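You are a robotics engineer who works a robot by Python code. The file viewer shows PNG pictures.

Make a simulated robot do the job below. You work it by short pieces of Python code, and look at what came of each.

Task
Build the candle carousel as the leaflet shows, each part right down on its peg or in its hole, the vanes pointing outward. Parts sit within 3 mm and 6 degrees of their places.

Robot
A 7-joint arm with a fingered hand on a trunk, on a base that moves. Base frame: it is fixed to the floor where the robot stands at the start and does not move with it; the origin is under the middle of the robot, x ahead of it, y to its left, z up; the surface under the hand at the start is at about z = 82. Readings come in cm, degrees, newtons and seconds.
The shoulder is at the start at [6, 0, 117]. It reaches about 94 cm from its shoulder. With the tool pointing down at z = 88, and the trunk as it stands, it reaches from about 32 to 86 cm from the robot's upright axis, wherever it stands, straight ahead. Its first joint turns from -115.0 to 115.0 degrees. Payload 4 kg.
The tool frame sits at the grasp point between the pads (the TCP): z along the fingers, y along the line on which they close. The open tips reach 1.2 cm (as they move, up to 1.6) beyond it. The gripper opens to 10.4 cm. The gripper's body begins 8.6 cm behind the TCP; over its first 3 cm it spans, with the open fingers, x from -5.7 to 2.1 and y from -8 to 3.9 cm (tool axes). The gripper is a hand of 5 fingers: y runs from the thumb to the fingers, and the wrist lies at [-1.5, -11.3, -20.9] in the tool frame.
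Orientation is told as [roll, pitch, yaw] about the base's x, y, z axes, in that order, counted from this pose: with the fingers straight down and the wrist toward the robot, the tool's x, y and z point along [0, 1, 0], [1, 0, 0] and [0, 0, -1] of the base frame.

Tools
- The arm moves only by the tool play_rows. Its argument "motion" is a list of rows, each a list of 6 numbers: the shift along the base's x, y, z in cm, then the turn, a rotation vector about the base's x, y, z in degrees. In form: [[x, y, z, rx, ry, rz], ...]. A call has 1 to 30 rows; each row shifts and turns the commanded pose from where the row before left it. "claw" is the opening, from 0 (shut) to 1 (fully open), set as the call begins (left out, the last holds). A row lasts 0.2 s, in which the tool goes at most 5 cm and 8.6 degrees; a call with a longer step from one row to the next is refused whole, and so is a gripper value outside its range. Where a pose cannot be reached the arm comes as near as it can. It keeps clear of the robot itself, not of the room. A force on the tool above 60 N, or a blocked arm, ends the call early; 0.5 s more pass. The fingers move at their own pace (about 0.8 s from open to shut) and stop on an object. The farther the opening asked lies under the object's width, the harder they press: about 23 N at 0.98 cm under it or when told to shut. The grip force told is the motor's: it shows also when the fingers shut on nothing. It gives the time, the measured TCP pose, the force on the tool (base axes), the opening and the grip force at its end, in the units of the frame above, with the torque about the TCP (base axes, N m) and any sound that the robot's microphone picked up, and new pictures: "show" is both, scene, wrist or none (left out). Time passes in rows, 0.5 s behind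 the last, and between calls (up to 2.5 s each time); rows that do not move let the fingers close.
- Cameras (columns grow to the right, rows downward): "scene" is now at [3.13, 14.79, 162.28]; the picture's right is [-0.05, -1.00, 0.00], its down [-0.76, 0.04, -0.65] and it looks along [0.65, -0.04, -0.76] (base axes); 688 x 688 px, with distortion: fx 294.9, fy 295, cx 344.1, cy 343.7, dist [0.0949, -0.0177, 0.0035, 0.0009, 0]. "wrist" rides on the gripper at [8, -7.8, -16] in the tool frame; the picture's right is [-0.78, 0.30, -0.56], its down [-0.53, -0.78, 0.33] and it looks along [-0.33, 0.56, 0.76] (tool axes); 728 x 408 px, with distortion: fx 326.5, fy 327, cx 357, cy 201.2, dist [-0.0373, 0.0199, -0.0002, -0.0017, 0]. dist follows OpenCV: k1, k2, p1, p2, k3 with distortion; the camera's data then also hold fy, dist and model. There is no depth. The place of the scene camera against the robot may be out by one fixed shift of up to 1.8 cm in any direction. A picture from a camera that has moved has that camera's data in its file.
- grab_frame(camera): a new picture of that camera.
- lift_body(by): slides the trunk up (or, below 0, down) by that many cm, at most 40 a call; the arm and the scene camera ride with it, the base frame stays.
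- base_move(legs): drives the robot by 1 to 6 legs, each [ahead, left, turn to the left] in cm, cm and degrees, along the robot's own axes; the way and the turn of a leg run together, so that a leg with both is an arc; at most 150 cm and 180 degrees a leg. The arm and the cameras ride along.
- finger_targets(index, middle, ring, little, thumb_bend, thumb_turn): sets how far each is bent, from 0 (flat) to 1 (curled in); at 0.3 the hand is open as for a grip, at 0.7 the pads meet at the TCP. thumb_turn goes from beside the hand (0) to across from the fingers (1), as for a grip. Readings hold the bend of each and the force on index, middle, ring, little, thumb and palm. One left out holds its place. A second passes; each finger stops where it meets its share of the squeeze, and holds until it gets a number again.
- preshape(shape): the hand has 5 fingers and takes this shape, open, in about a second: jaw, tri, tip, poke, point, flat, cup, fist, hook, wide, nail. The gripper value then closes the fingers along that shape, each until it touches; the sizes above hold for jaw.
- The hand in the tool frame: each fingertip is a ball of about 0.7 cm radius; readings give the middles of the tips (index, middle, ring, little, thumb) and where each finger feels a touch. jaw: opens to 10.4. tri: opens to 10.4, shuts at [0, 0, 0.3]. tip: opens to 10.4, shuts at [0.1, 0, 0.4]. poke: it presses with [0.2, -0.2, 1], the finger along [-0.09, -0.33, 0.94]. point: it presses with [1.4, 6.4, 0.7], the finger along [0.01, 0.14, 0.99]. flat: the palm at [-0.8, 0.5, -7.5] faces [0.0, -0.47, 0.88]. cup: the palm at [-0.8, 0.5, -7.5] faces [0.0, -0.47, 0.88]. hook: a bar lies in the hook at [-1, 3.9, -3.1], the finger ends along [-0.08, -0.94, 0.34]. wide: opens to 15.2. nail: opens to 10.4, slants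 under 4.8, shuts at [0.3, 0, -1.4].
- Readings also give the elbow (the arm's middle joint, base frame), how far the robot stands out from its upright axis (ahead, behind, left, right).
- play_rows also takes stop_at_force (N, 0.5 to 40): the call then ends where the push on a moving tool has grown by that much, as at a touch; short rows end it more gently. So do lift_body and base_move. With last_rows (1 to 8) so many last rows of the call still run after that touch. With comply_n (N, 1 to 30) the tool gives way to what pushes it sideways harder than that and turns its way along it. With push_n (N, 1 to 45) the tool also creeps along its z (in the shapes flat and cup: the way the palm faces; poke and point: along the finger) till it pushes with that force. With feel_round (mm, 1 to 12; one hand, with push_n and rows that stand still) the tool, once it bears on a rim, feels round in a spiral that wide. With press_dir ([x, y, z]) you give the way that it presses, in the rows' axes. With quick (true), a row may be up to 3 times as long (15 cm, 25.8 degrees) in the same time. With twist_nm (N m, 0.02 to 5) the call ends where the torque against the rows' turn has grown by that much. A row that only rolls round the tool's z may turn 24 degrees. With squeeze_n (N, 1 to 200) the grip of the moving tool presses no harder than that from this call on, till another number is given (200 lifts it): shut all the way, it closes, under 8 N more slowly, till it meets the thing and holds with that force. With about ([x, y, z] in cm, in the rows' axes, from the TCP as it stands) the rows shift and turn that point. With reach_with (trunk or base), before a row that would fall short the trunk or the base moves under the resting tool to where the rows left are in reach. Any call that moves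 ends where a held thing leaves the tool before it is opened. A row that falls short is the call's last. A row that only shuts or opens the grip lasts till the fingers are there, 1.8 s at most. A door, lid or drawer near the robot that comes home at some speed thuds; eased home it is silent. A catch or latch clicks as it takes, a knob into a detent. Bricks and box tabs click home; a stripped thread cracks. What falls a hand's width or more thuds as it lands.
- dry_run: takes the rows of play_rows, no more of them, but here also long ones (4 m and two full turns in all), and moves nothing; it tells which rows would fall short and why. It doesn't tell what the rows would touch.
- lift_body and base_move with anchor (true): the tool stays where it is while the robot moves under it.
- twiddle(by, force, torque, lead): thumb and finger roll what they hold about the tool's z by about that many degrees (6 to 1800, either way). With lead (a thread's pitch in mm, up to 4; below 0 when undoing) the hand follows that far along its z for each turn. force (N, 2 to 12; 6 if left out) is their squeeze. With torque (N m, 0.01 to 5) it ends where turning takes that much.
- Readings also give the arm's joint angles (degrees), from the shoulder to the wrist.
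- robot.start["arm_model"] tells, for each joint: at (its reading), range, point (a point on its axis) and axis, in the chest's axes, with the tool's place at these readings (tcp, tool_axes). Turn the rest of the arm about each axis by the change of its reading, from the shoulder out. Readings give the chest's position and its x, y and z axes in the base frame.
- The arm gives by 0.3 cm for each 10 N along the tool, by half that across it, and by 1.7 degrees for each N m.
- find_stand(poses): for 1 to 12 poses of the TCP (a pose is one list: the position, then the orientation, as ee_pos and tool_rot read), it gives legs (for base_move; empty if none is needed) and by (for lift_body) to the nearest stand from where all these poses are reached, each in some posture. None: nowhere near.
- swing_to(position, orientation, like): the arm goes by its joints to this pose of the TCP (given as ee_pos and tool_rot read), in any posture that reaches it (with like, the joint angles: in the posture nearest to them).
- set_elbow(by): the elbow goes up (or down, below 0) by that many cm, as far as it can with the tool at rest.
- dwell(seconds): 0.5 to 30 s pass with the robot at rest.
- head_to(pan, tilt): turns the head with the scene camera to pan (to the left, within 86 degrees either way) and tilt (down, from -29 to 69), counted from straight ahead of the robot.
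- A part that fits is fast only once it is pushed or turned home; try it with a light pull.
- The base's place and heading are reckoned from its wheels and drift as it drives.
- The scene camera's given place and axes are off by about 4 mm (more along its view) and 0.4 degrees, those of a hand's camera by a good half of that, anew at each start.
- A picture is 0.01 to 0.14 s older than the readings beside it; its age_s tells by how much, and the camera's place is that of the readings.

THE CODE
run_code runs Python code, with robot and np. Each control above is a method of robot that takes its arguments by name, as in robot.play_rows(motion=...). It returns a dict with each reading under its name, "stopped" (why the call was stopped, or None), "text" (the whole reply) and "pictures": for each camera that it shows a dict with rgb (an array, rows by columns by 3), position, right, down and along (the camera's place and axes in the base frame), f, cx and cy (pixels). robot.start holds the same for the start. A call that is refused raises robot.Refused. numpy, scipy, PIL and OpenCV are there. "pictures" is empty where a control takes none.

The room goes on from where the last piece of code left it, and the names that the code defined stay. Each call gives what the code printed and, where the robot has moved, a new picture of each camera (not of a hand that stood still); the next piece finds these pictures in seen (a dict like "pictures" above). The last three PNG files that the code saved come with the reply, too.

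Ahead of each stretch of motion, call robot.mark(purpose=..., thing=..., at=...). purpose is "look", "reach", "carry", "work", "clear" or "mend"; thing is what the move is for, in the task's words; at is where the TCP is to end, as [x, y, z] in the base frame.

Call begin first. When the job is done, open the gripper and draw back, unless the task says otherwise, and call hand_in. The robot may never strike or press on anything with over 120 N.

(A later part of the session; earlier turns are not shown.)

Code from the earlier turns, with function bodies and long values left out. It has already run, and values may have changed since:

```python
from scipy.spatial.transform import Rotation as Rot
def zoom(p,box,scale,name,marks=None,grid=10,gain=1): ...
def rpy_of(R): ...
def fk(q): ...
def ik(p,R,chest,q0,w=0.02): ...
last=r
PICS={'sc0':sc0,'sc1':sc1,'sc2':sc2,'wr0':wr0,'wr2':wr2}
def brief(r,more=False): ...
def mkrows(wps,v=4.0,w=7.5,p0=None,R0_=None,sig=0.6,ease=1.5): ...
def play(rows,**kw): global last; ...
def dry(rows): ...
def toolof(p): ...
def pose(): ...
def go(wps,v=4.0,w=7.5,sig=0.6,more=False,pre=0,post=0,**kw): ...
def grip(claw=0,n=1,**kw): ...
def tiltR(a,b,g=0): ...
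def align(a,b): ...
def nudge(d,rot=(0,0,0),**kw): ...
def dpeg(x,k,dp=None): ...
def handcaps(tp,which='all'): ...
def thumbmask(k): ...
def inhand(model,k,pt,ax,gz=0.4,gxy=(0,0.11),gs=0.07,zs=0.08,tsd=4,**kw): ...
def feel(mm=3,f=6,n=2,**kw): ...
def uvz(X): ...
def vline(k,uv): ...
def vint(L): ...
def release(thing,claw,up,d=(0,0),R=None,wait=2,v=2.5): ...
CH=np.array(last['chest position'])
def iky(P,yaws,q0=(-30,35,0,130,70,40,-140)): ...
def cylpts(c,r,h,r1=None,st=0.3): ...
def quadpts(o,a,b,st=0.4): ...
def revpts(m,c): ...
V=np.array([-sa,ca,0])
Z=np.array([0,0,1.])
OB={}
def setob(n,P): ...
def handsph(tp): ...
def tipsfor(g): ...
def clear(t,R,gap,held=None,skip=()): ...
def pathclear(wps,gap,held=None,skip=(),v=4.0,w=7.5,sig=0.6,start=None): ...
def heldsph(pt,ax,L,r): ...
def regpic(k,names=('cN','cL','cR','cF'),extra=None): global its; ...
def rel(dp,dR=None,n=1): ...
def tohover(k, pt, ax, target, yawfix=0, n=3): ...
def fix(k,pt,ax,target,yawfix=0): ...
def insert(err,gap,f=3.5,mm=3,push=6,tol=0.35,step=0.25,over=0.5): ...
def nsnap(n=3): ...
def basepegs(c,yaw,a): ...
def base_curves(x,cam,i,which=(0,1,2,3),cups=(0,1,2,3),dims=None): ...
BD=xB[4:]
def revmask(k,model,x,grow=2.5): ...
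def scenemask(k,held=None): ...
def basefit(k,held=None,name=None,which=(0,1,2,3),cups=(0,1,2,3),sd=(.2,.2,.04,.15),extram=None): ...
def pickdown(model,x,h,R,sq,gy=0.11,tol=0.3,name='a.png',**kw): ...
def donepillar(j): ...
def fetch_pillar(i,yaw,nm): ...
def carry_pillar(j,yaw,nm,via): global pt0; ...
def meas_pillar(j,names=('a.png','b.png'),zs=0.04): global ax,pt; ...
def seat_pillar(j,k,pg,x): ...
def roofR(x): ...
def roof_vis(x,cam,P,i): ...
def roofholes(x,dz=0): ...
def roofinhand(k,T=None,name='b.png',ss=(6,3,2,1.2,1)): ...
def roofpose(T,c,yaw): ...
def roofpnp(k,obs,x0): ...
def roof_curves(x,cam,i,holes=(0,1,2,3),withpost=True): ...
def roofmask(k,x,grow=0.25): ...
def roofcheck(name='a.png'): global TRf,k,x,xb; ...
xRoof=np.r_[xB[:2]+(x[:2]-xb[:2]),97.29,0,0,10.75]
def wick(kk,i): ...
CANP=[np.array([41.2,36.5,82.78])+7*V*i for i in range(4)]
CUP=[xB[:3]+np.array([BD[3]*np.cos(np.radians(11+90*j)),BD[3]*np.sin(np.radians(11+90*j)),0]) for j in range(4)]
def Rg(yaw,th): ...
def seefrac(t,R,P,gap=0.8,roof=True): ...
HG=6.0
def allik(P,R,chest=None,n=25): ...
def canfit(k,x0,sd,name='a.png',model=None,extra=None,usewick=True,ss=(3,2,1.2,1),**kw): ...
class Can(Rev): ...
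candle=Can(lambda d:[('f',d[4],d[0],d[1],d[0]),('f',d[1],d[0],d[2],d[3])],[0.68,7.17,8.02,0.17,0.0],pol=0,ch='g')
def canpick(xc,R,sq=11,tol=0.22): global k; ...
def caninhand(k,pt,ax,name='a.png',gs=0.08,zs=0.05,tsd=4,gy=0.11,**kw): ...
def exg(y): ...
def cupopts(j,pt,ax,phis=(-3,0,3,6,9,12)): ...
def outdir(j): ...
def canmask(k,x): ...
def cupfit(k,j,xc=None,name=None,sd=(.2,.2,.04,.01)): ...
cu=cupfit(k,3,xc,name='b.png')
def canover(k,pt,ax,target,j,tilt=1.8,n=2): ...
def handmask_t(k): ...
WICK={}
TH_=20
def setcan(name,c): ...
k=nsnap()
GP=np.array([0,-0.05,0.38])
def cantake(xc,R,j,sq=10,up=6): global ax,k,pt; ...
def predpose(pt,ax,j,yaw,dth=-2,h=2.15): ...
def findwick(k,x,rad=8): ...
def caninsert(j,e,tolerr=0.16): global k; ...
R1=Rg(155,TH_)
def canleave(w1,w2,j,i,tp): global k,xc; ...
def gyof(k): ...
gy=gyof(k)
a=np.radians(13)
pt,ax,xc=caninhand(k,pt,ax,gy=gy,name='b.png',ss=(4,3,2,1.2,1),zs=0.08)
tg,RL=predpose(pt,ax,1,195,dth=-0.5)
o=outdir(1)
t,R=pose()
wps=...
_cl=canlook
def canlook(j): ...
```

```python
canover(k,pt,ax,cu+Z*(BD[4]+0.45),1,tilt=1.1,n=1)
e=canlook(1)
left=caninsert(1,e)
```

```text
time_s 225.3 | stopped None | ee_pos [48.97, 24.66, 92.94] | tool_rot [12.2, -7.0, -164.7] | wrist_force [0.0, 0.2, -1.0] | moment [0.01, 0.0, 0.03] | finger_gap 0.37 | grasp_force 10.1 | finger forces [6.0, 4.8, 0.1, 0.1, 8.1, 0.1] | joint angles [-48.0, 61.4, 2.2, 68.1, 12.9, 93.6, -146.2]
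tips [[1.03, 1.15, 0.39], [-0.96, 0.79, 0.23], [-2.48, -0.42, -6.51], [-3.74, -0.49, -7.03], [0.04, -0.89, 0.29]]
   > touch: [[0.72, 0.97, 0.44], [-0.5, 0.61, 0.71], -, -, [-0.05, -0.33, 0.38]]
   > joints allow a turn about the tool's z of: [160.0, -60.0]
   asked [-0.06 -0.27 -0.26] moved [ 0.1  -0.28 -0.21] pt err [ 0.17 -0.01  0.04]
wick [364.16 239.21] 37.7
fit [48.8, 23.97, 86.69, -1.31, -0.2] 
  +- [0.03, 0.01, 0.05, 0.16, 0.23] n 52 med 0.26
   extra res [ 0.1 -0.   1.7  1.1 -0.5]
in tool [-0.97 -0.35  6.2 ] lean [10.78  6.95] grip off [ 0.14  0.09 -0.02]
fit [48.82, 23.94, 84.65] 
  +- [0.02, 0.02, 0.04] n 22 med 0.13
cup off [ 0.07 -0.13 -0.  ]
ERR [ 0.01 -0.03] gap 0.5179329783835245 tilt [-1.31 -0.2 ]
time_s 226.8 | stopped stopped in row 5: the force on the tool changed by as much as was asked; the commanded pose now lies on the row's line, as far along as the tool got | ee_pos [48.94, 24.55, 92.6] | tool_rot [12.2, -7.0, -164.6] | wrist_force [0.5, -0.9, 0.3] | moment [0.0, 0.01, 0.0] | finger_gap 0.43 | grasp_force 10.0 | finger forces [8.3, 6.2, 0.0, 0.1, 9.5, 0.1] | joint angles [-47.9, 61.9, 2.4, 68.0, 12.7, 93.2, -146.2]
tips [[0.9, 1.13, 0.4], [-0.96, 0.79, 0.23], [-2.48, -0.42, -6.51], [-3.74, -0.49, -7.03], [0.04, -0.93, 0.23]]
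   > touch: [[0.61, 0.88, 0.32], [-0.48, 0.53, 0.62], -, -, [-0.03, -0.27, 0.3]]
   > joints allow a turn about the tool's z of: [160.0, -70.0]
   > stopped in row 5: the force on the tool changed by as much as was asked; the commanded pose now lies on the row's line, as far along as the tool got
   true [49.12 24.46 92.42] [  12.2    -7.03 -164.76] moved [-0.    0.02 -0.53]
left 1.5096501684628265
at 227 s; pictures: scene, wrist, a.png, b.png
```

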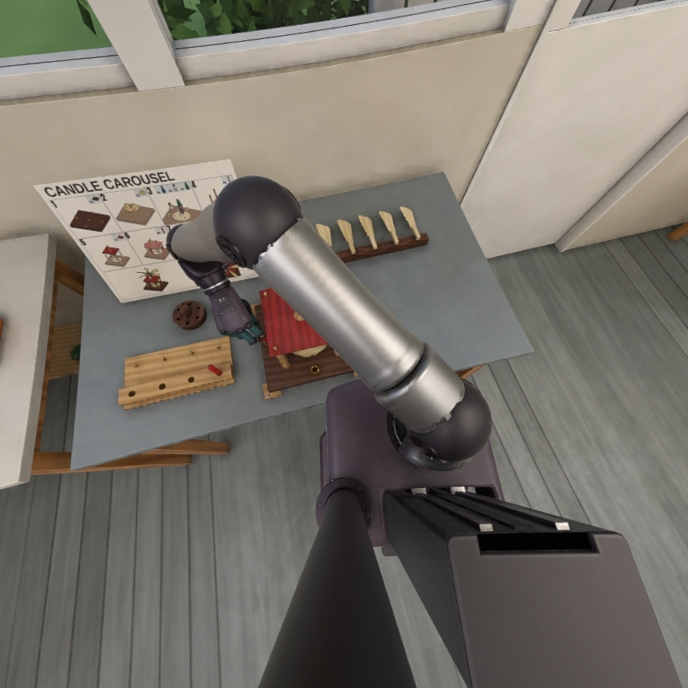

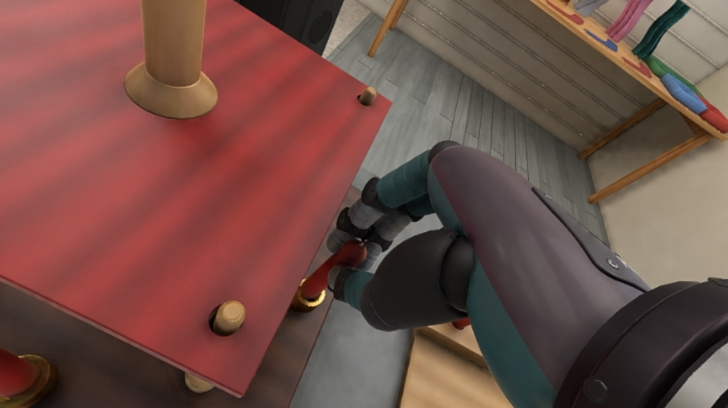

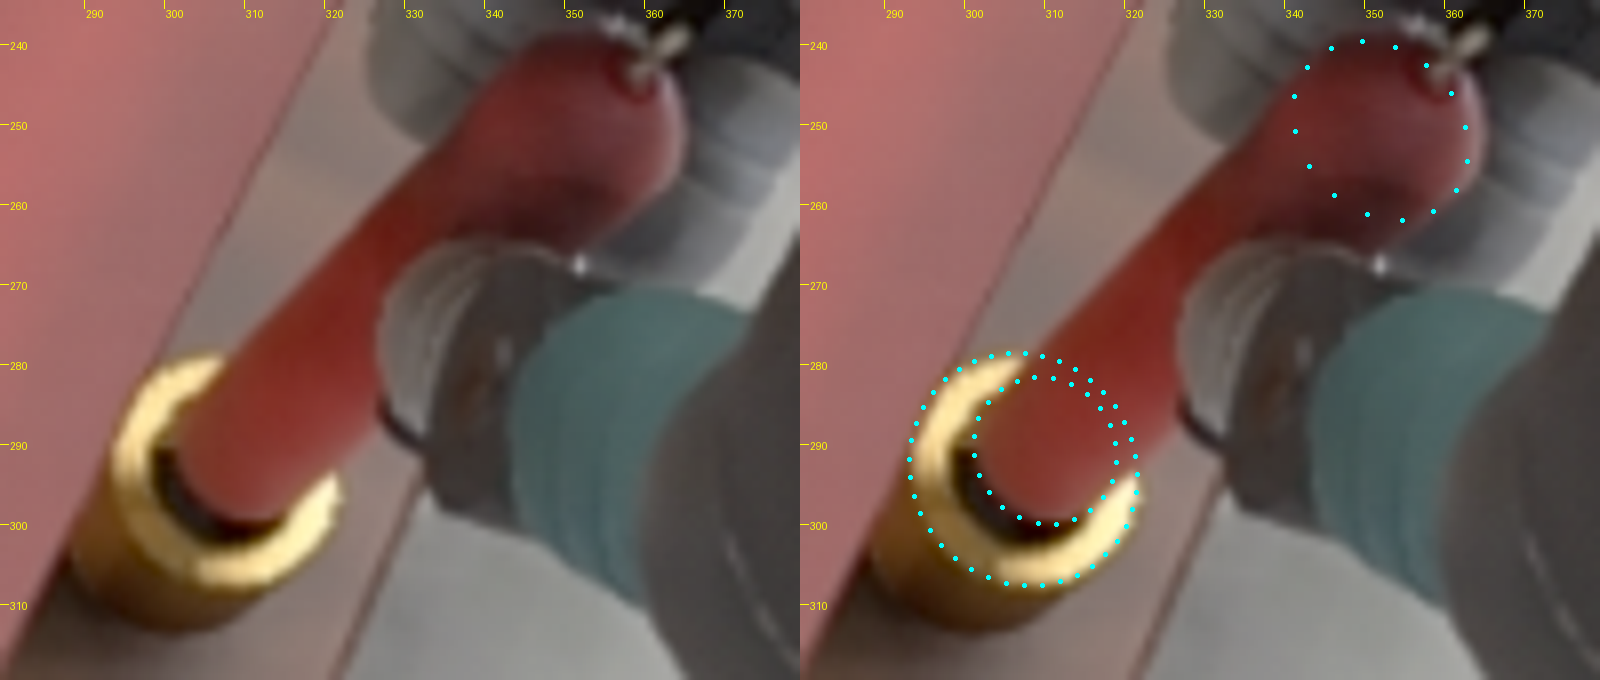

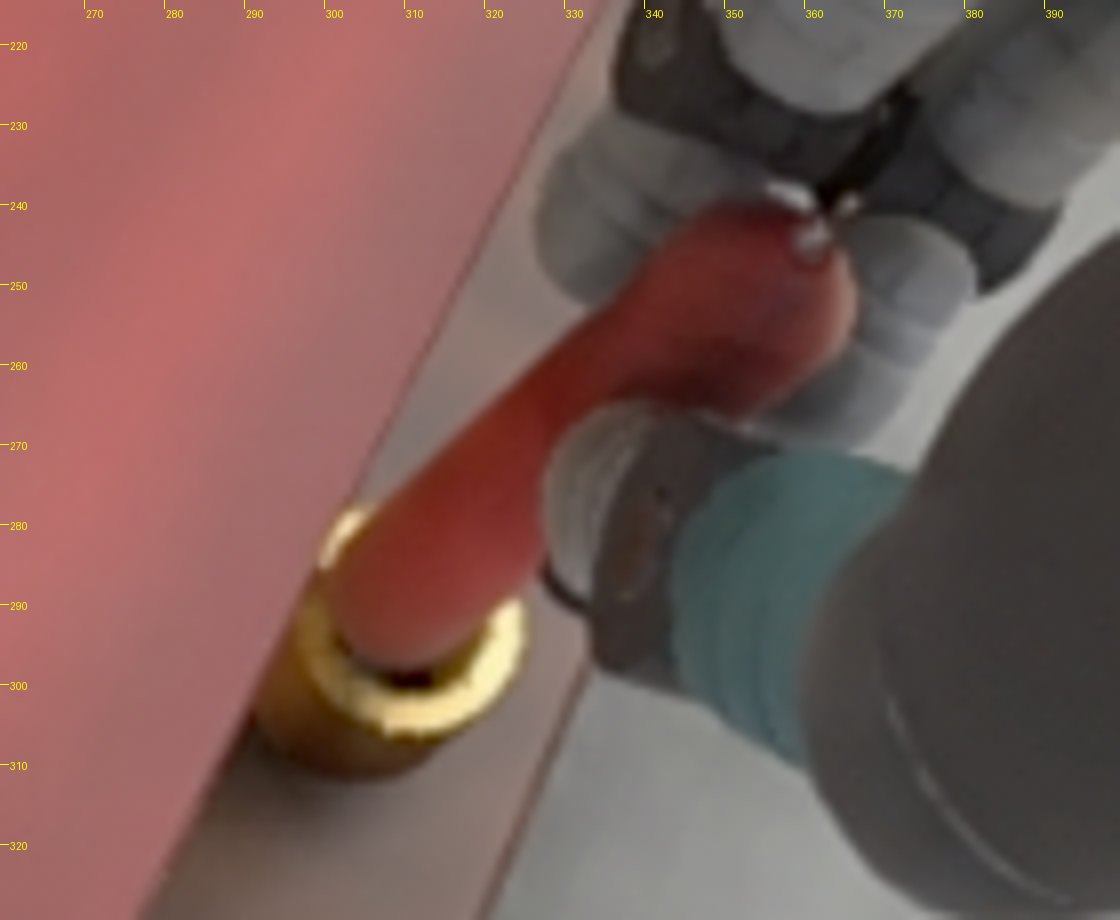

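```python
e=canlook(1)
```

```text
wick [359.55 239.27] 34.4
fit [48.71, 23.92, 86.15, -0.64, 1.67] 
  +- [0.03, 0.02, 0.05, 0.2, 0.22] n 33 med 0.24
   extra res [0.7 0.6 3.8 0.7 0.4]
in tool [-0.92 -0.23  6.23] lean [11.97  5.25] grip off [0.3  0.06 0.02]
fit [48.82, 24.02, 84.65] 
  +- [0.02, 0.02, 0.04] n 24 med 0.18
cup off [ 0.07 -0.05 -0.  ]
ERR [0.11 0.1 ] gap -0.02303187279406682 tilt [-0.64  1.67]
at 227 s; pictures: a.png
```

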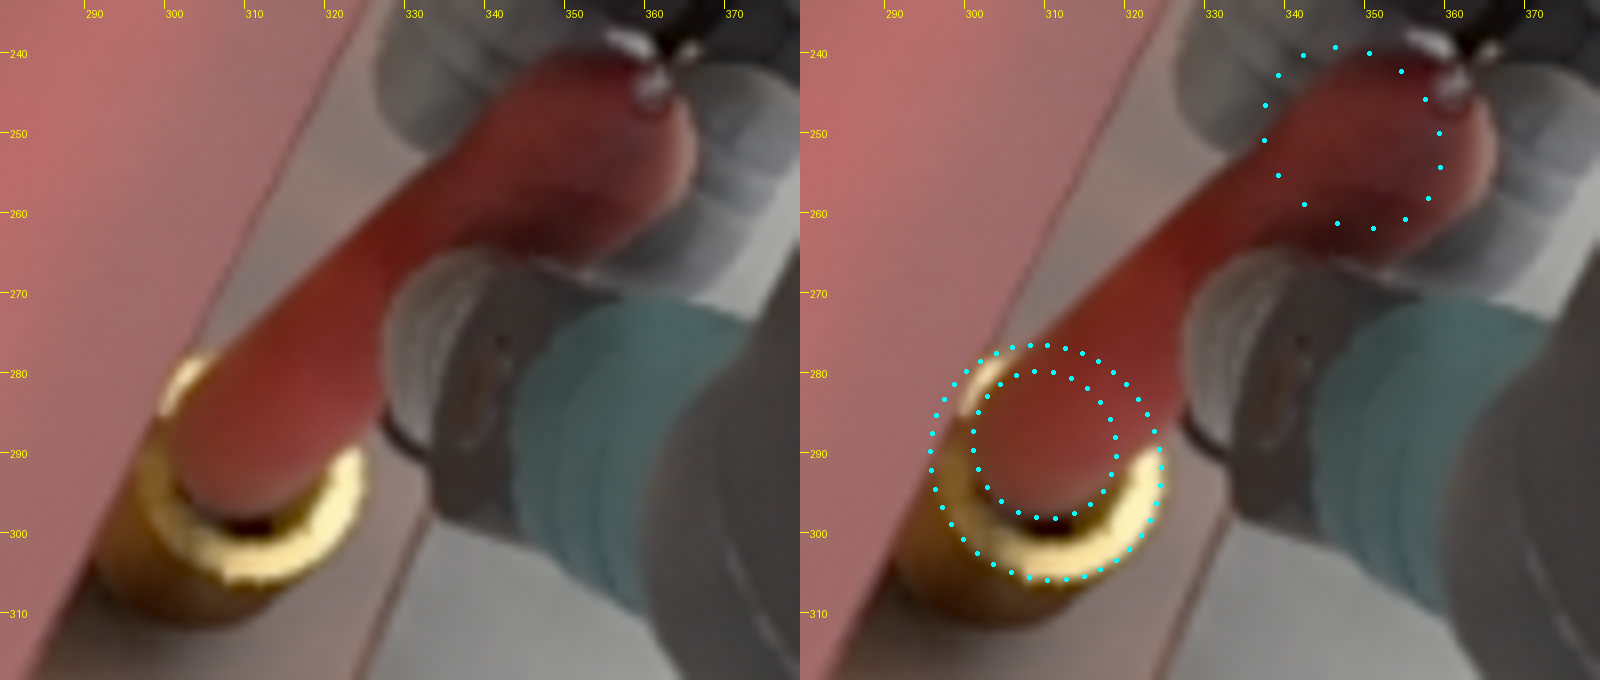

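```python
WICK[k]=(365.6,239.6)
pt,ax,xc=caninhand(k,pt,ax,gy=gyof(k),name='a.png',ss=(5,3,2,1.2,1),mask=[handmask_t(k)|roofmask(k,xRoof,0.1)])
print('ERR',cu[:2]-xc[:2],xc)
t,R=toolof(PICS[k]);up=Z*np.cos(np.radians(1.5))+outdir(1)*np.sin(np.radians(1.5))
Rn=align(R@ax,up)@R;foot=t+R@pt;tgt=foot+[0.12,0.12,0.1];d=tgt-Rn@pt-t;rv=Rot.from_matrix(Rn@R.T).as_rotvec(degrees=True);print(d,rv)
t0,_=pose()
r=play([[*map(float,d),*map(float,rv)],[0]*6]+[[0,0,-0.25,0,0,0]]*8,stop_at_force=2.8);brief(r,True);t1,_=pose();print('moved',t1-t0)
k=nsnap();zoom(PICS[k],(260,215,400,330),8,'b.png',gain=1.5)
```

```text
wick [365.6 239.6] 50
fit [48.74, 23.85, 86.18, -2.79, 0.08] 
  +- [0.03, 0.02, 0.05, 0.2, 0.25] n 36 med 0.18
   extra res [-0.1  0.4  1.6  1.8 -0.5]
in tool [-0.84 -0.24  6.22] lean [9.45 6.21] grip off [ 0.13  0.14 -0.03]
ERR [0.08 0.18] [48.74 23.85 86.18 -2.79  0.08]
[ 0.08 -0.02  0.11] [ 1.32 -0.36  0.02]
time_s 229.5 | stopped stopped in row 10: the force on the tool changed by as much as was asked; the commanded pose now lies on the row's line, as far along as the tool got | ee_pos [49.06, 24.6, 90.94] | tool_rot [10.9, -6.1, -164.7] | wrist_force [-0.5, 0.7, 1.3] | moment [0.03, 0.01, 0.0] | finger_gap 0.28 | grasp_force 9.9 | finger forces [8.6, 6.9, 0.1, 0.0, 9.1, 0.0] | joint angles [-47.3, 62.7, 3.0, 68.9, 12.4, 90.3, -147.3]
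tips [[0.88, 1.07, 0.38], [-0.84, 0.93, 0.44], [-2.48, -0.42, -6.51], [-3.74, -0.49, -7.03], [0.04, -0.93, 0.23]]
   > touch: [[0.73, 0.76, 0.29], [-0.5, 0.55, 0.7], -, -, [-0.03, -0.3, 0.34]]
   > joints allow a turn about the tool's z of: [150.0, -70.0]
   > stopped in row 10: the force on the tool changed by as much as was asked; the commanded pose now lies on the row's line, as far along as the tool got
moved [-0.05  0.03 -1.52]
at 229 s; pictures: scene, wrist, a.png, b.png
```

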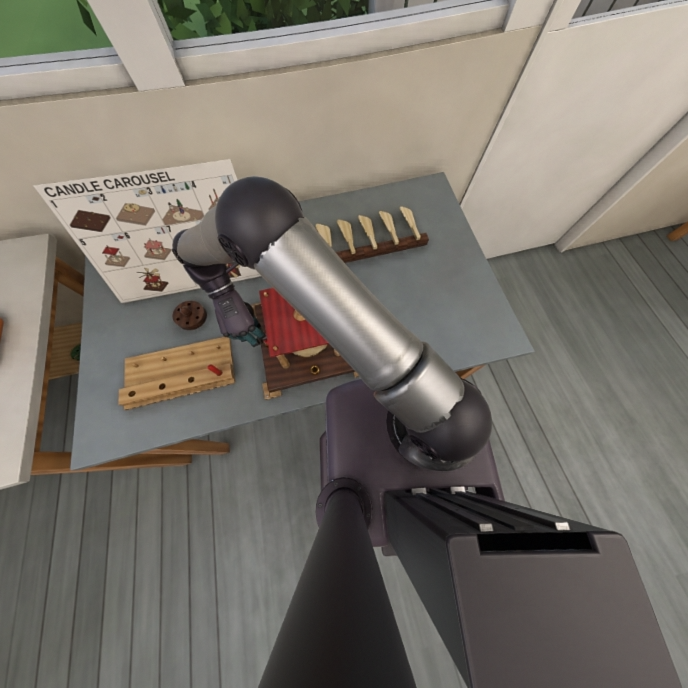

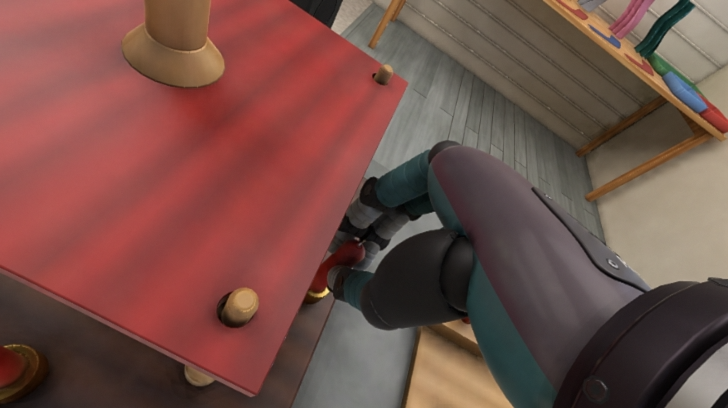

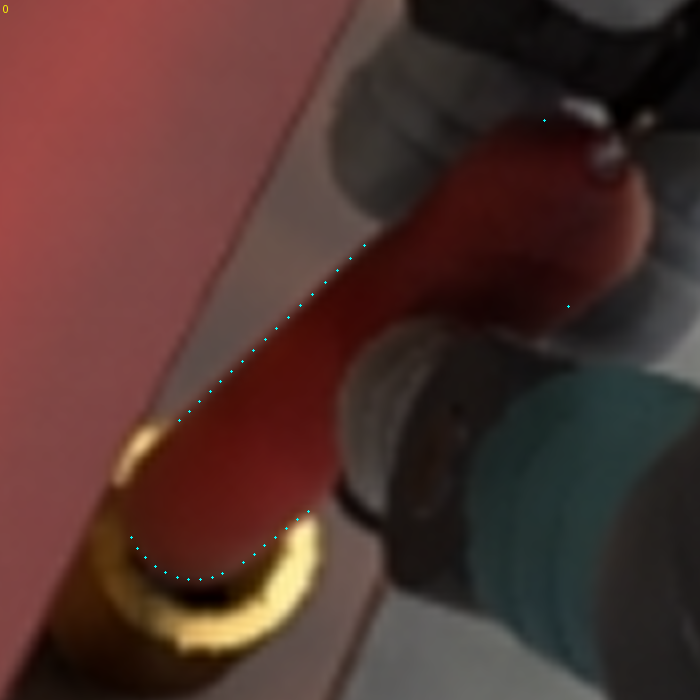

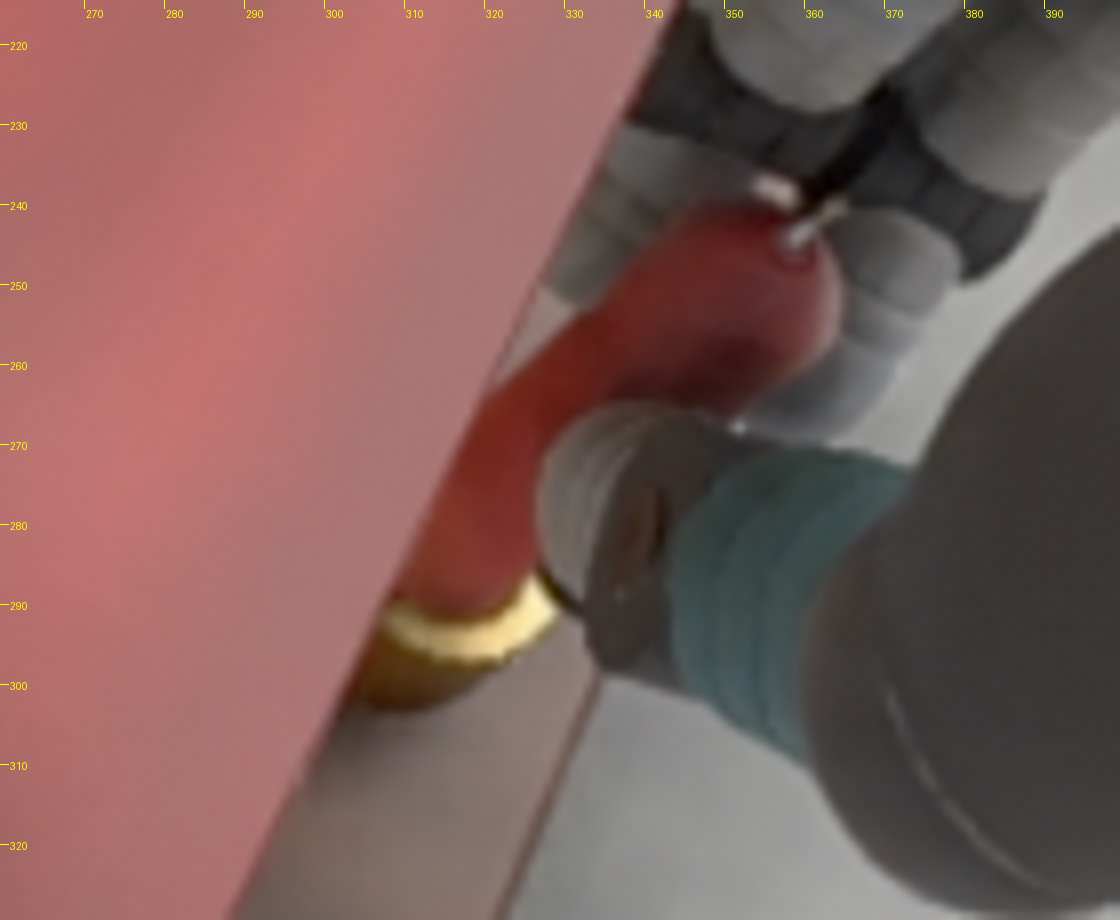

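```python
setcan('cL',CUP[1]+Z*0.05)
t,R=pose();o=outdir(1)
w1=[(t+o*1.2+Z*1.0,R,1.2),(t+o*2.6+Z*4.5,R,2.5),(t+o*3.5+Z*7,R,3.0)]
on=outdir(2)
for th,yaw,off,pit in ((16,284,2.4,0),(13,286,2.0,0),(13,286,1.0,0),(11,286,0,0),(13,286,0,-4),(13,290,0,0)):
    RN=Rg(yaw,th)@Rot.from_euler('x',pit,degrees=True).as_matrix();tN=CUP[2]+Z*HG-RN@GP
    rows=mkrows(w1+[(np.array([41,33,100.]),Rg(225,16)),(np.array([37,21,101.]),Rg(262,th)),(tN+on*off+Z*6,RN),(tN+on*off+Z*2.5,RN),(tN+Z*2,RN),(tN,RN)],p0=t,R0_=R)
    print(th,yaw,off,len(rows),dry(rows)['text'].split('fingertips')[0])
P=[]
for off,h in ((2.4,6),(2.4,2.5),(0,2),(0,0)):
    RN=Rg(284,16);tN=CUP[2]+Z*(HG+h)-RN@GP+on*off;P.append([*tN.round(2),*np.round(rpy_of(RN),1)])
P=[list(map(float,p)) for p in P]
print(P);print(robot.find_stand(poses=P)['text'][:400])
print(last['trunk travel left (down, up)'])
```

```text
16 284 2.4 21 would fall short: row 18 (row 18: the arm would meet the robot's body; short by 2.1 cm and 3.0 degrees; the last pose is in reach with the trunk moved by 5.0 cm; with reach_with the robot looks for a place from which the rows are in reach)

13 286 2.0 21 would fall short: row 18, 19 (row 18: the arm would meet the robot's body; short by 1.2 cm and 2.0 degrees; the last pose is in reach with the trunk moved by 5.0 cm; with reach_with the robot looks for a place from which the rows are in reach)

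13 286 1.0 21 would fall short: row 18, 19, 20, 21 (row 18: the arm would meet the robot's body; short by 0.5 cm and 1.0 degrees; the last pose is in reach with the trunk moved by 5.0 cm; with reach_with the robot looks for a place from which the rows are in reach)

11 286 0 21 would fall short: row 19, 20, 21 (row 19: the arm would meet the robot's body; short by 0.5 cm and 0.0 degrees; the last pose is in reach with the trunk moved by 5.0 cm; with reach_with the robot looks for a place from which the rows are in reach)

13 286 0 20 would fall short: row 19 (row 19: the arm would meet the robot's body; short by 1.5 cm and 0.0 degrees; the last pose is in reach with the trunk moved by 5.0 cm; with reach_with the robot looks for a place from which the rows are in reach)

13 290 0 21 would fall short: row 19, 20, 21 (row 19: the arm would meet the robot's body; short by 2.5 cm and 2.0 degrees; the last pose is in reach with the trunk moved by 5.0 cm; with reach_with the robot looks for a place from which the rows are in reach)

[[37.77, 10.89, 97.01, 16.0, 0.0, -76.0], [37.77, 10.89, 93.51, 16.0, 0.0, -76.0], [40.13, 11.35, 93.01, 16.0, 0.0, -76.0], [40.13, 11.35, 91.01, 16.0, 0.0, -76.0]]
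legs: []
by: 10.0
[-75.2, 23.8]
at 229 s; pictures: scene, wrist
```

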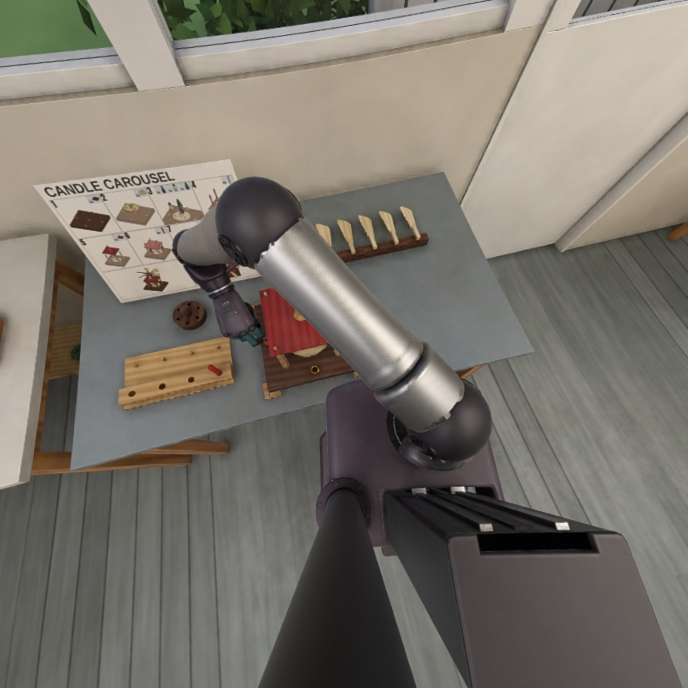

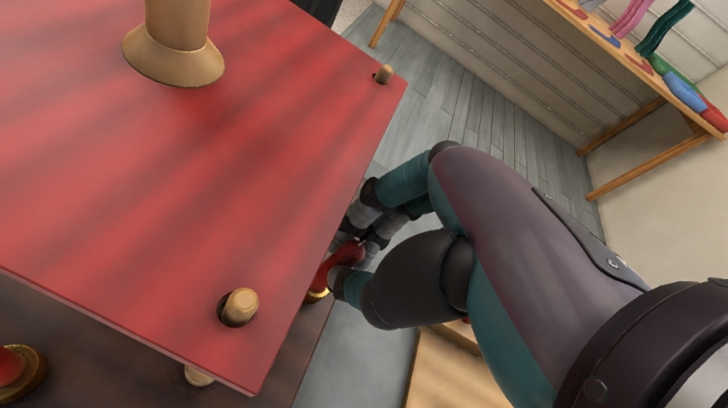

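```python
for dz in (10,13):
  for th,yaw in ((16,284),(13,286),(11,286)):
    for off,h in ((2.4,6),(0,0)):
        RN=Rg(yaw,th);tN=CUP[2]+Z*(HG+h)-RN@GP+on*off
        q,e=ik(tN,RN,CH+[0,0,dz],np.array([-70,45,0,115,-35,55,-160.]));print(dz,th,yaw,off,np.round(q),round(e,2),np.round(fk(q)[2][3]+CH+[0,0,dz]))
R0c=Rg(215,TH_);tp0=CANP[0]+Z*HG-R0c@GP
t,R=pose()
w1=[(t+o*1.2+Z*1.0,R,1.2),(t+o*2.8+Z*4.5,R,2.5),(t+o*4.5+Z*6.5,R,3.0)]
w2=[(tp0+[1,-1.5,7.5],R0c,3.5),(tp0+Z*4.0,R0c,2.2)]
rows=pathclear(w1+w2+[(tp0,R0c)],3.4)
```

```text
10 16 284 2.4 [ -81.   46.    0.  125.  -37.   47. -163.] 0.0 [ 27.  15. 151.]
10 16 284 0 [ -77.   58.    0.  119.  -45.   42. -158.] 0.0 [ 30.  19. 146.]
10 13 286 2.4 [ -80.   45.    0.  125.  -36.   46. -168.] 0.0 [ 28.  14. 152.]
10 13 286 0 [ -76.   57.    0.  119.  -44.   41. -163.] 0.0 [ 31.  18. 146.]
10 11 286 2.4 [ -75.   45.    4.  125.  -38.   48. -169.] 0.0 [ 30.  14. 152.]
10 11 286 0 [ -74.   57.    0.  119.  -42.   42. -167.] 0.0 [ 31.  18. 146.]
13 16 284 2.4 [ -81.   52.    0.  123.  -39.   44. -160.] 0.0 [ 28.  17. 152.]
13 16 284 0 [ -77.   63.    0.  116.  -47.   40. -155.] 0.0 [ 30.  20. 146.]
13 13 286 2.4 [ -80.   51.    0.  123.  -39.   43. -165.] 0.0 [ 28.  17. 152.]
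13 13 286 0 [ -76.   63.    0.  116.  -46.   40. -160.] 0.0 [ 31.  20. 146.]
13 11 286 2.4 [ -78.   51.    0.  123.  -37.   43. -168.] 0.0 [ 29.  17. 152.]
13 11 286 0 [ -74.   62.    0.  116.  -44.   40. -164.] 0.0 [ 32.  20. 146.]
rows 13 clear {'can0': (1.02, 12), 'block': (2.81, 12), 'snow': (4.49, 0), 'P0': (3.44, 0), 'P1': (2.71, 0), 'roof': (1.22, 0), 'base': (4.96, 0), 'cL': (0.56, 2)}
every row is in reach
at 229 s; pictures: scene, wrist
```

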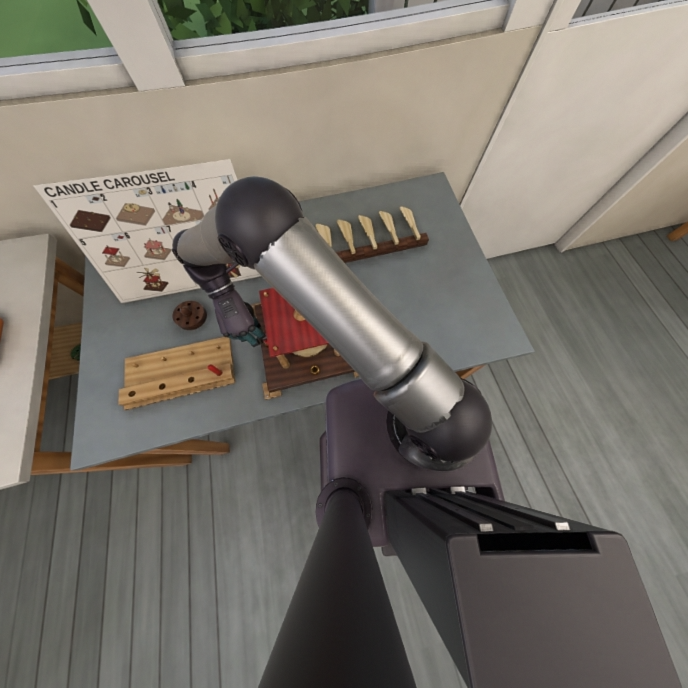

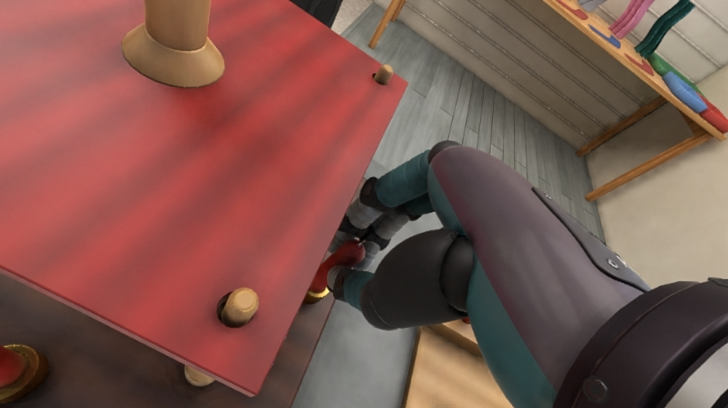

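```python
ty=R[:,1].copy();ty[2]=0
w1=[(t+o*1.2+Z*1.0+ty*0.3,R,1.2),(t+o*2.8+Z*4.5+ty*0.3,R,2.5),(t+o*4.5+Z*6.5,R,3.0)]
rows=pathclear(w1+w2,3.3)
canleave(w1,w2,1,0,tp0)
```

```text
rows 12 clear {'can0': (1.96, 11), 'snow': (4.49, 0), 'P0': (3.44, 0), 'P1': (2.72, 0), 'roof': (1.22, 0), 'base': (4.96, 0), 'cL': (0.64, 1)}
every row is in reach

time_s 232.4 | stopped None | ee_pos [48.14, 28.82, 97.48] | tool_rot [10.9, -6.1, -164.7] | wrist_force [0.9, 0.8, -0.6] | moment [0.03, 0.01, 0.0] | finger_gap 3.41 | grasp_force 0.1 | finger forces [0.1, 0.0, 0.0, 0.0, 0.1, 0.0] | joint angles [-49.5, 59.7, 5.3, 62.1, 13.5, 98.8, -141.2]
   > joints allow a turn about the tool's z of: [160.0, -60.0]
   true [48.29 28.66 97.4 ] [  10.88   -6.12 -164.71]
pic w90
wick [263.26 247.48] 44.0
fit [48.79, 23.96, 84.54, -0.02, -0.03] 
  +- [0.1, 0.04, 0.21, 0.36, 0.92] n 57 med 0.11
   extra res [-0.6 -0.2]
[ 0.04 -0.11 -0.11]
time_s 234.4 | stopped None | ee_pos [40.91, 36.75, 93.09] | tool_rot [19.7, -0.3, -145.1] | wrist_force [0.1, -0.2, 0.0] | moment [-0.01, 0.04, -0.04] | finger_gap 3.41 | grasp_force 0.0 | finger forces [0.1, 0.1, 0.0, 0.1, 0.1, 0.0] | joint angles [-67.6, 71.2, 4.7, 46.3, 3.5, 103.1, -138.1]
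   > joints allow a turn about the tool's z of: [140.0, -40.0]
   true [41.06 36.78 93.09] [  19.62   -0.15 -145.04]
wick [336.47 273.1 ] 31.6
fit [41.17, 36.57, 82.79, -0.29, 0.5] 
  +- [0.07, 0.04, 0.05, 0.34, 0.53] n 49 med 0.09
   extra res [ 0.7 -1. ]
[-0.03  0.07  0.01]
at 234 s; pictures: scene, wrist, a.png, c.png, b.png
```

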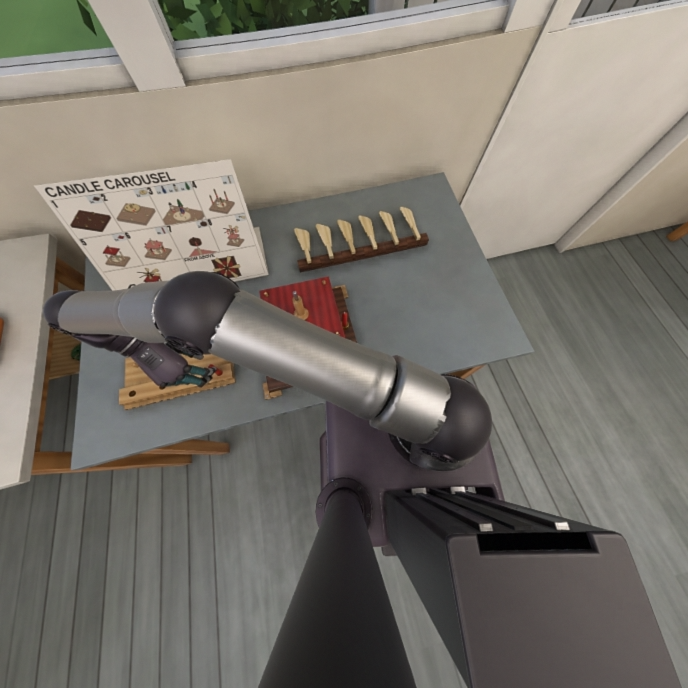

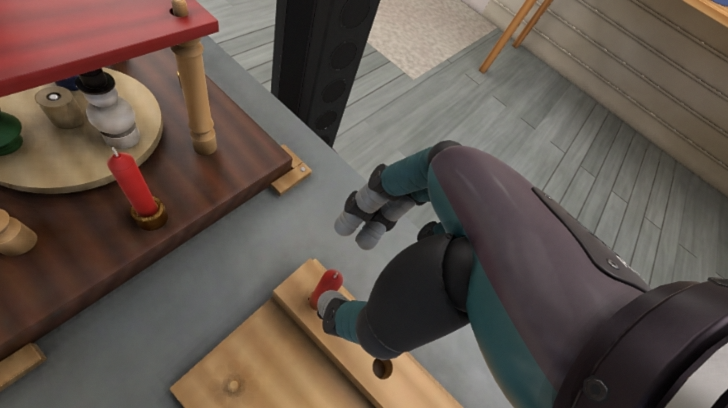

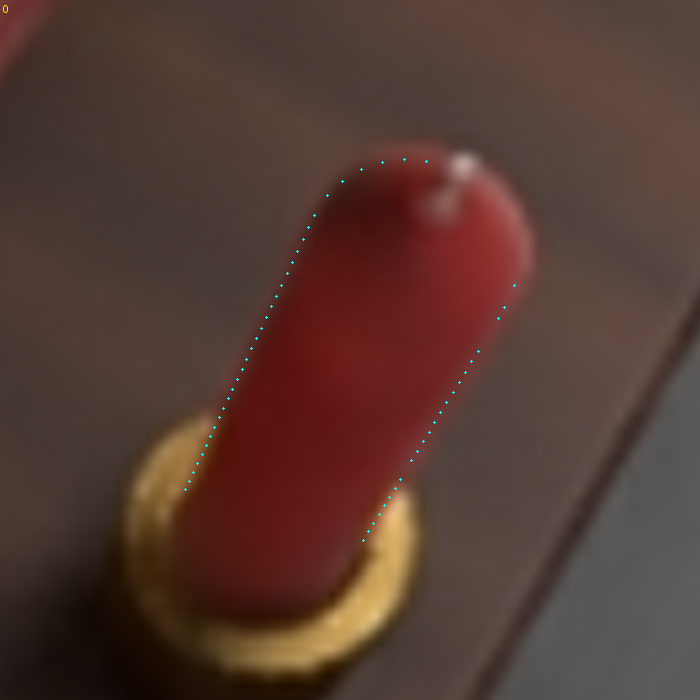

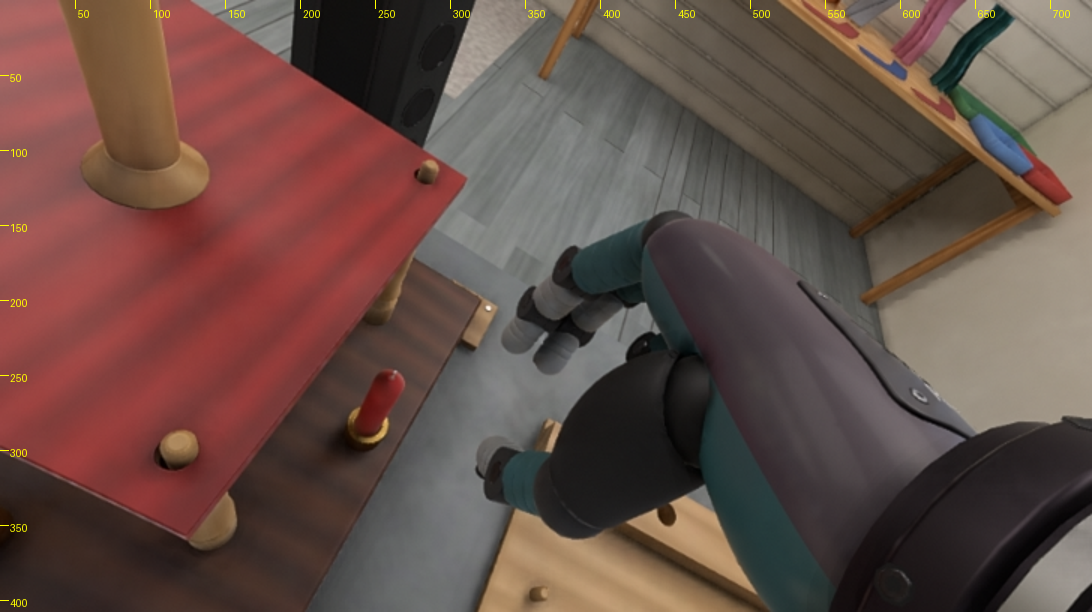

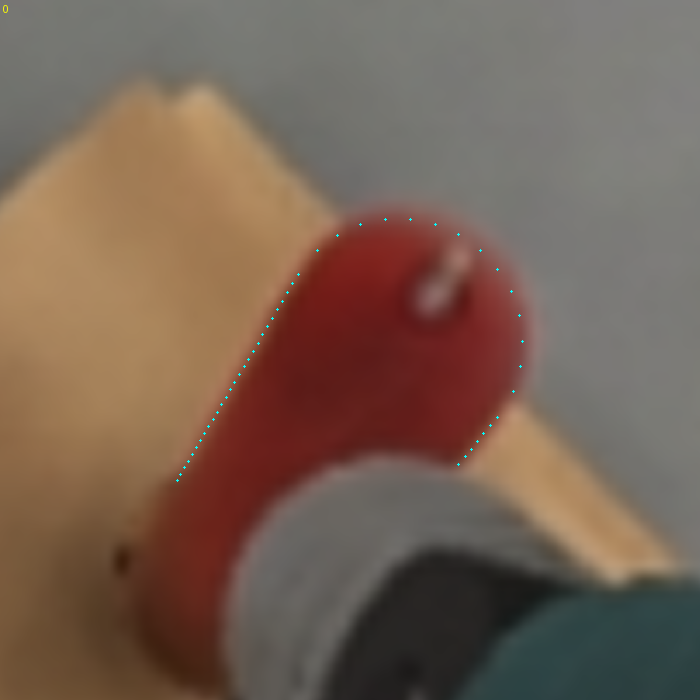

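```python
xc,d=canpick(xc,R0c)
t,R_=toolof(PICS[k]);pt=R_.T@(xc[:3]-t);ax=R_.T@tiltR(*xc[3:5])[:,2]
if np.linalg.norm(d)>0.25: nudge(d);pt=pt-R_.T@d
grip(0,squeeze_n=8.5)
if last['finger forces'][4]>2:
    robot.mark(purpose="carry",thing="candle",at=(CUP[2]+Z*6.4).round(1).tolist())
    last=robot.lift_body(by=11);brief(last,True);print(last['chest position'],pose()[0])
    k=nsnap();candle.lo=0.2;candle.bot=1;gy=gyof(k)
    L=(GP-pt)@ax;a=np.radians(TH_-3);ax=np.array([np.sin(a),0.03+(gy+0.05)/5,-np.cos(a)]);ax/=np.linalg.norm(ax);pt=np.array([0,gy,0.38])-ax*L
    pt,ax,xc=caninhand(k,pt,ax,gy=gy,name='b.png',ss=(5,3,2,1.2,1))
```

```text
time_s 235.8 | stopped None | ee_pos [40.79, 36.74, 89.29] | tool_rot [20.4, -0.1, -145.0] | wrist_force [-0.4, -0.2, 0.2] | moment [0.0, -0.03, 0.0] | finger_gap 3.41 | grasp_force 0.1 | finger forces [0.1, 0.0, 0.0, 0.0, 0.0, 0.0] | joint angles [-67.8, 75.8, 4.8, 44.1, 2.7, 101.0, -137.8]
   > joints allow a turn about the tool's z of: [140.0, -40.0]
   true [41.13 36.64 89.21] [  20.37   -0.16 -145.07]
wick [357.73 246.47] 18.8
fit [41.08, 36.32, 82.82, -1.14, -0.45] 
  +- [0.09, 0.04, 0.08, 0.3, 0.58] n 44 med 0.30
   extra res [-1.3 -0.6]
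off [-0.21 -0.12 -0.04] in tool [-0.03  0.24  0.03]
time_s 238.0 | stopped None | ee_pos [40.76, 36.73, 89.3] | tool_rot [20.4, -0.2, -145.0] | wrist_force [-0.8, 0.8, 0.4] | moment [0.03, 0.08, 0.02] | finger_gap 0.61 | grasp_force 9.2 | finger forces [4.1, 5.0, 0.1, 0.0, 7.2, 0.0] | joint angles [-67.8, 75.8, 4.8, 44.1, 2.8, 101.0, -137.8]
tips [[0.87, 0.73, 0.36], [-0.88, 0.72, 0.4], [-2.52, -0.73, -6.17], [-3.61, -0.68, -6.83], [0.0, -1.36, 0.32]]
   > mean force: [-0.1, -0.09, 0.17]
   > touch: [[0.56, 0.32, 0.28], [-0.55, 0.39, 0.88], -, -, [-0.01, -0.94, 0.29]]
   > joints allow a turn about the tool's z of: [140.0, -40.0]
   true [41.11 36.63 89.21] [  20.33   -0.2  -145.06]
time_s 239.8 | stopped None | ee_pos [40.96, 36.8, 100.05] | tool_rot [20.4, -0.1, -145.0] | wrist_force [0.4, -0.4, 0.1] | moment [0.01, 0.01, 0.0] | finger_gap 0.63 | grasp_force 8.6 | finger forces [4.2, 4.0, 0.1, 0.0, 7.3, 0.1] | joint angles [-68.1, 75.9, 3.8, 44.1, 3.6, 100.9, -138.2]
tips [[0.87, 0.73, 0.36], [-0.88, 0.72, 0.4], [-2.45, -0.48, -6.51], [-3.72, -0.6, -7.03], [0.0, -1.36, 0.32]]
   > touch: [[0.42, 0.2, 0.34], [-0.45, 0.33, 0.85], -, -, [0.01, -0.91, 0.34]]
[17.07, -9.86, 128.28] [ 41.11  36.63 100.03]
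wick [357.07 251.3 ] 46.4
fit [41.66, 36.41, 93.64, -1.88, -3.33] 
  +- [0.02, 0.01, 0.05, 0.15, 0.19] n 59 med 0.10
   extra res [ 0.2 -0.2 -0.  -0.8  0.2]
in tool [-1.75 -0.33  6.16] lean [16.86  1.7 ] grip off [-0.   -0.07  0.01]
at 240 s; pictures: scene, wrist, a.png, b.png
```

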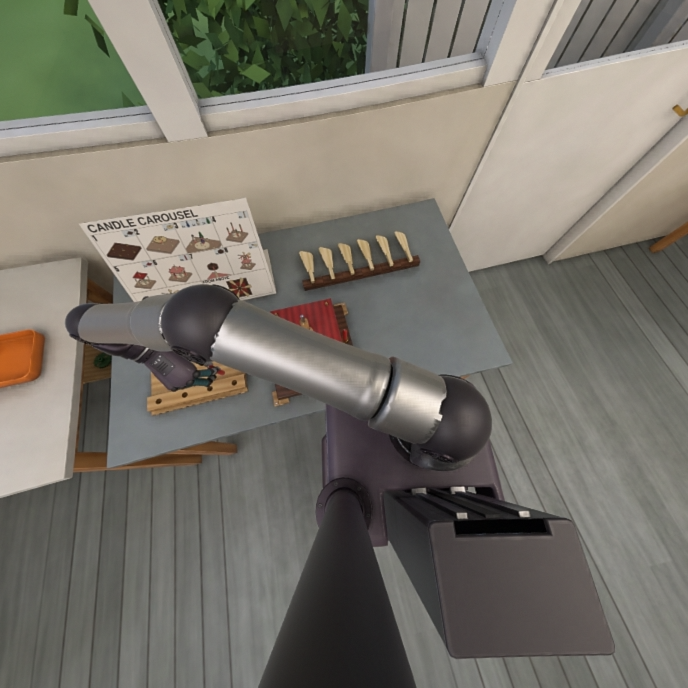

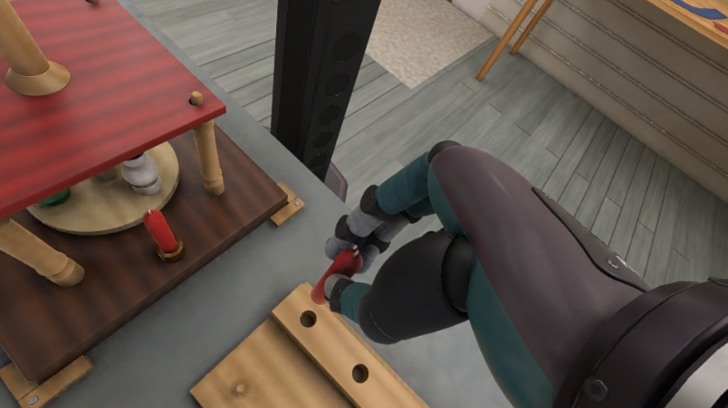

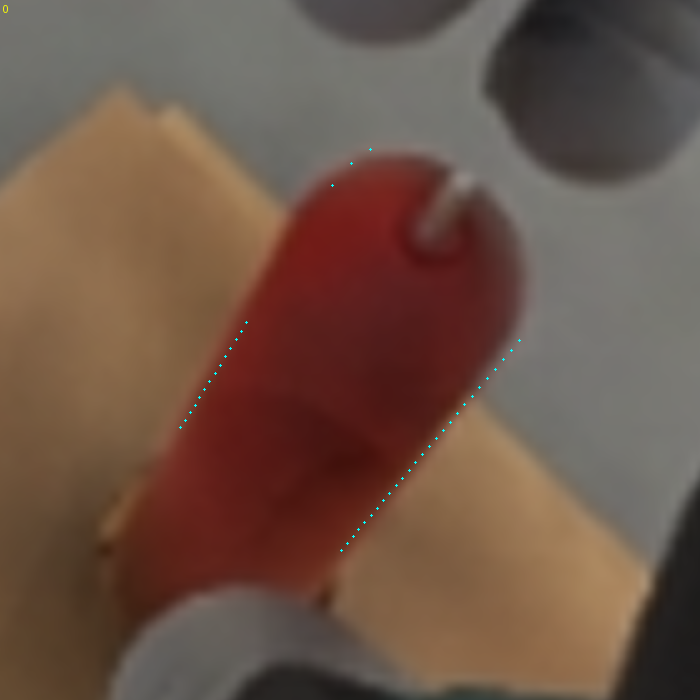

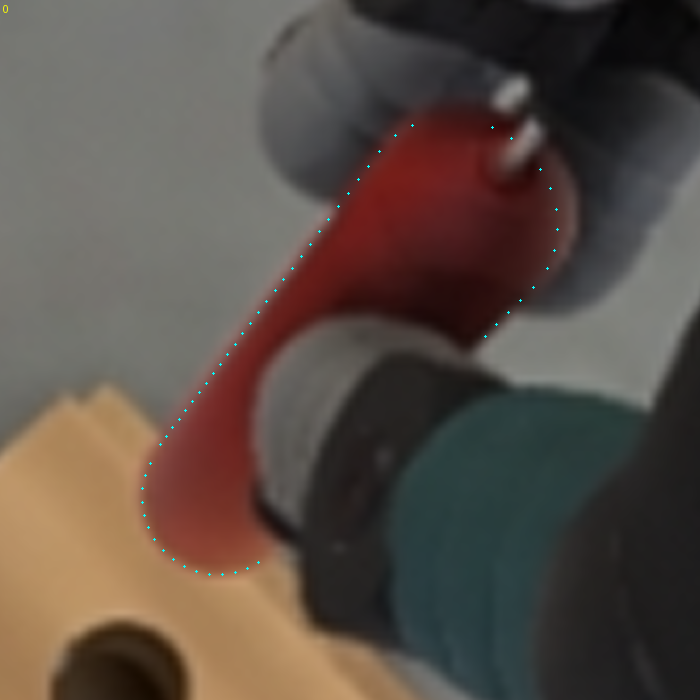

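```python
CH=CH+[0,0,11];OB.pop('can0',None)
cupopts(2,pt,ax,(0,2,4))
tg,RN=predpose(pt,ax,2,282.5,dth=-1);o=outdir(2);print(rpy_of(RN))
t,R=pose()
wps=[(np.array([37.5,27,97.]),Rg(250,17),3.5),(np.array([36.0,19,94.5]),Rg(276,16),3.0),(tg+o*2.0+V*2.5+Z*0.7,RN,2.5),(tg+o*0.1,RN,1.2)]
rows=pathclear(wps,0.5,held=heldsph(pt,ax,8,0.68))
print(dry(rows+[[0,0,-2.6,0,0,0],[*(o*2.8),4,0,0,0],[-1.5,8,1,0,0,-10]])['text'].split('fingertips')[0])
```

```text
0 1.19 roof 0.9375 1.0
2 1.07 roof 0.9375 1.0
4 0.94 roof 0.9375 1.0
[ 15.87  -1.7  -77.51]
rows 16 clear {'table': (4.7, 15), 'roof': (1.15, 15), 'P1': (3.34, 9), 'base': (2.15, 15), 'P2': (2.98, 15)}
every row is in reach

Traceback (most recent call last):
  File "code125", line 7, in <module>
    print(dry(rows+[[0,0,-2.6,0,0,0],[*(o*2.8),4,0,0,0],[-1.5,8,1,0,0,-10]])['text'].split('fingertips')[0])
          ~~~^^^^^^^^^^^^^^^^^^^^^^^^^^^^^^^^^^^^^^^^^^^^^^^^^^^^^^^^^^^^^^^
  File "code10", line 51, in dry
    return robot.dry_run(motion=rr)
           ~~~~~~~~~~~~~^^^^^^^^^^^
Refused: a row must be a list of 6 entries
at 240 s; pictures: scene, wrist
```

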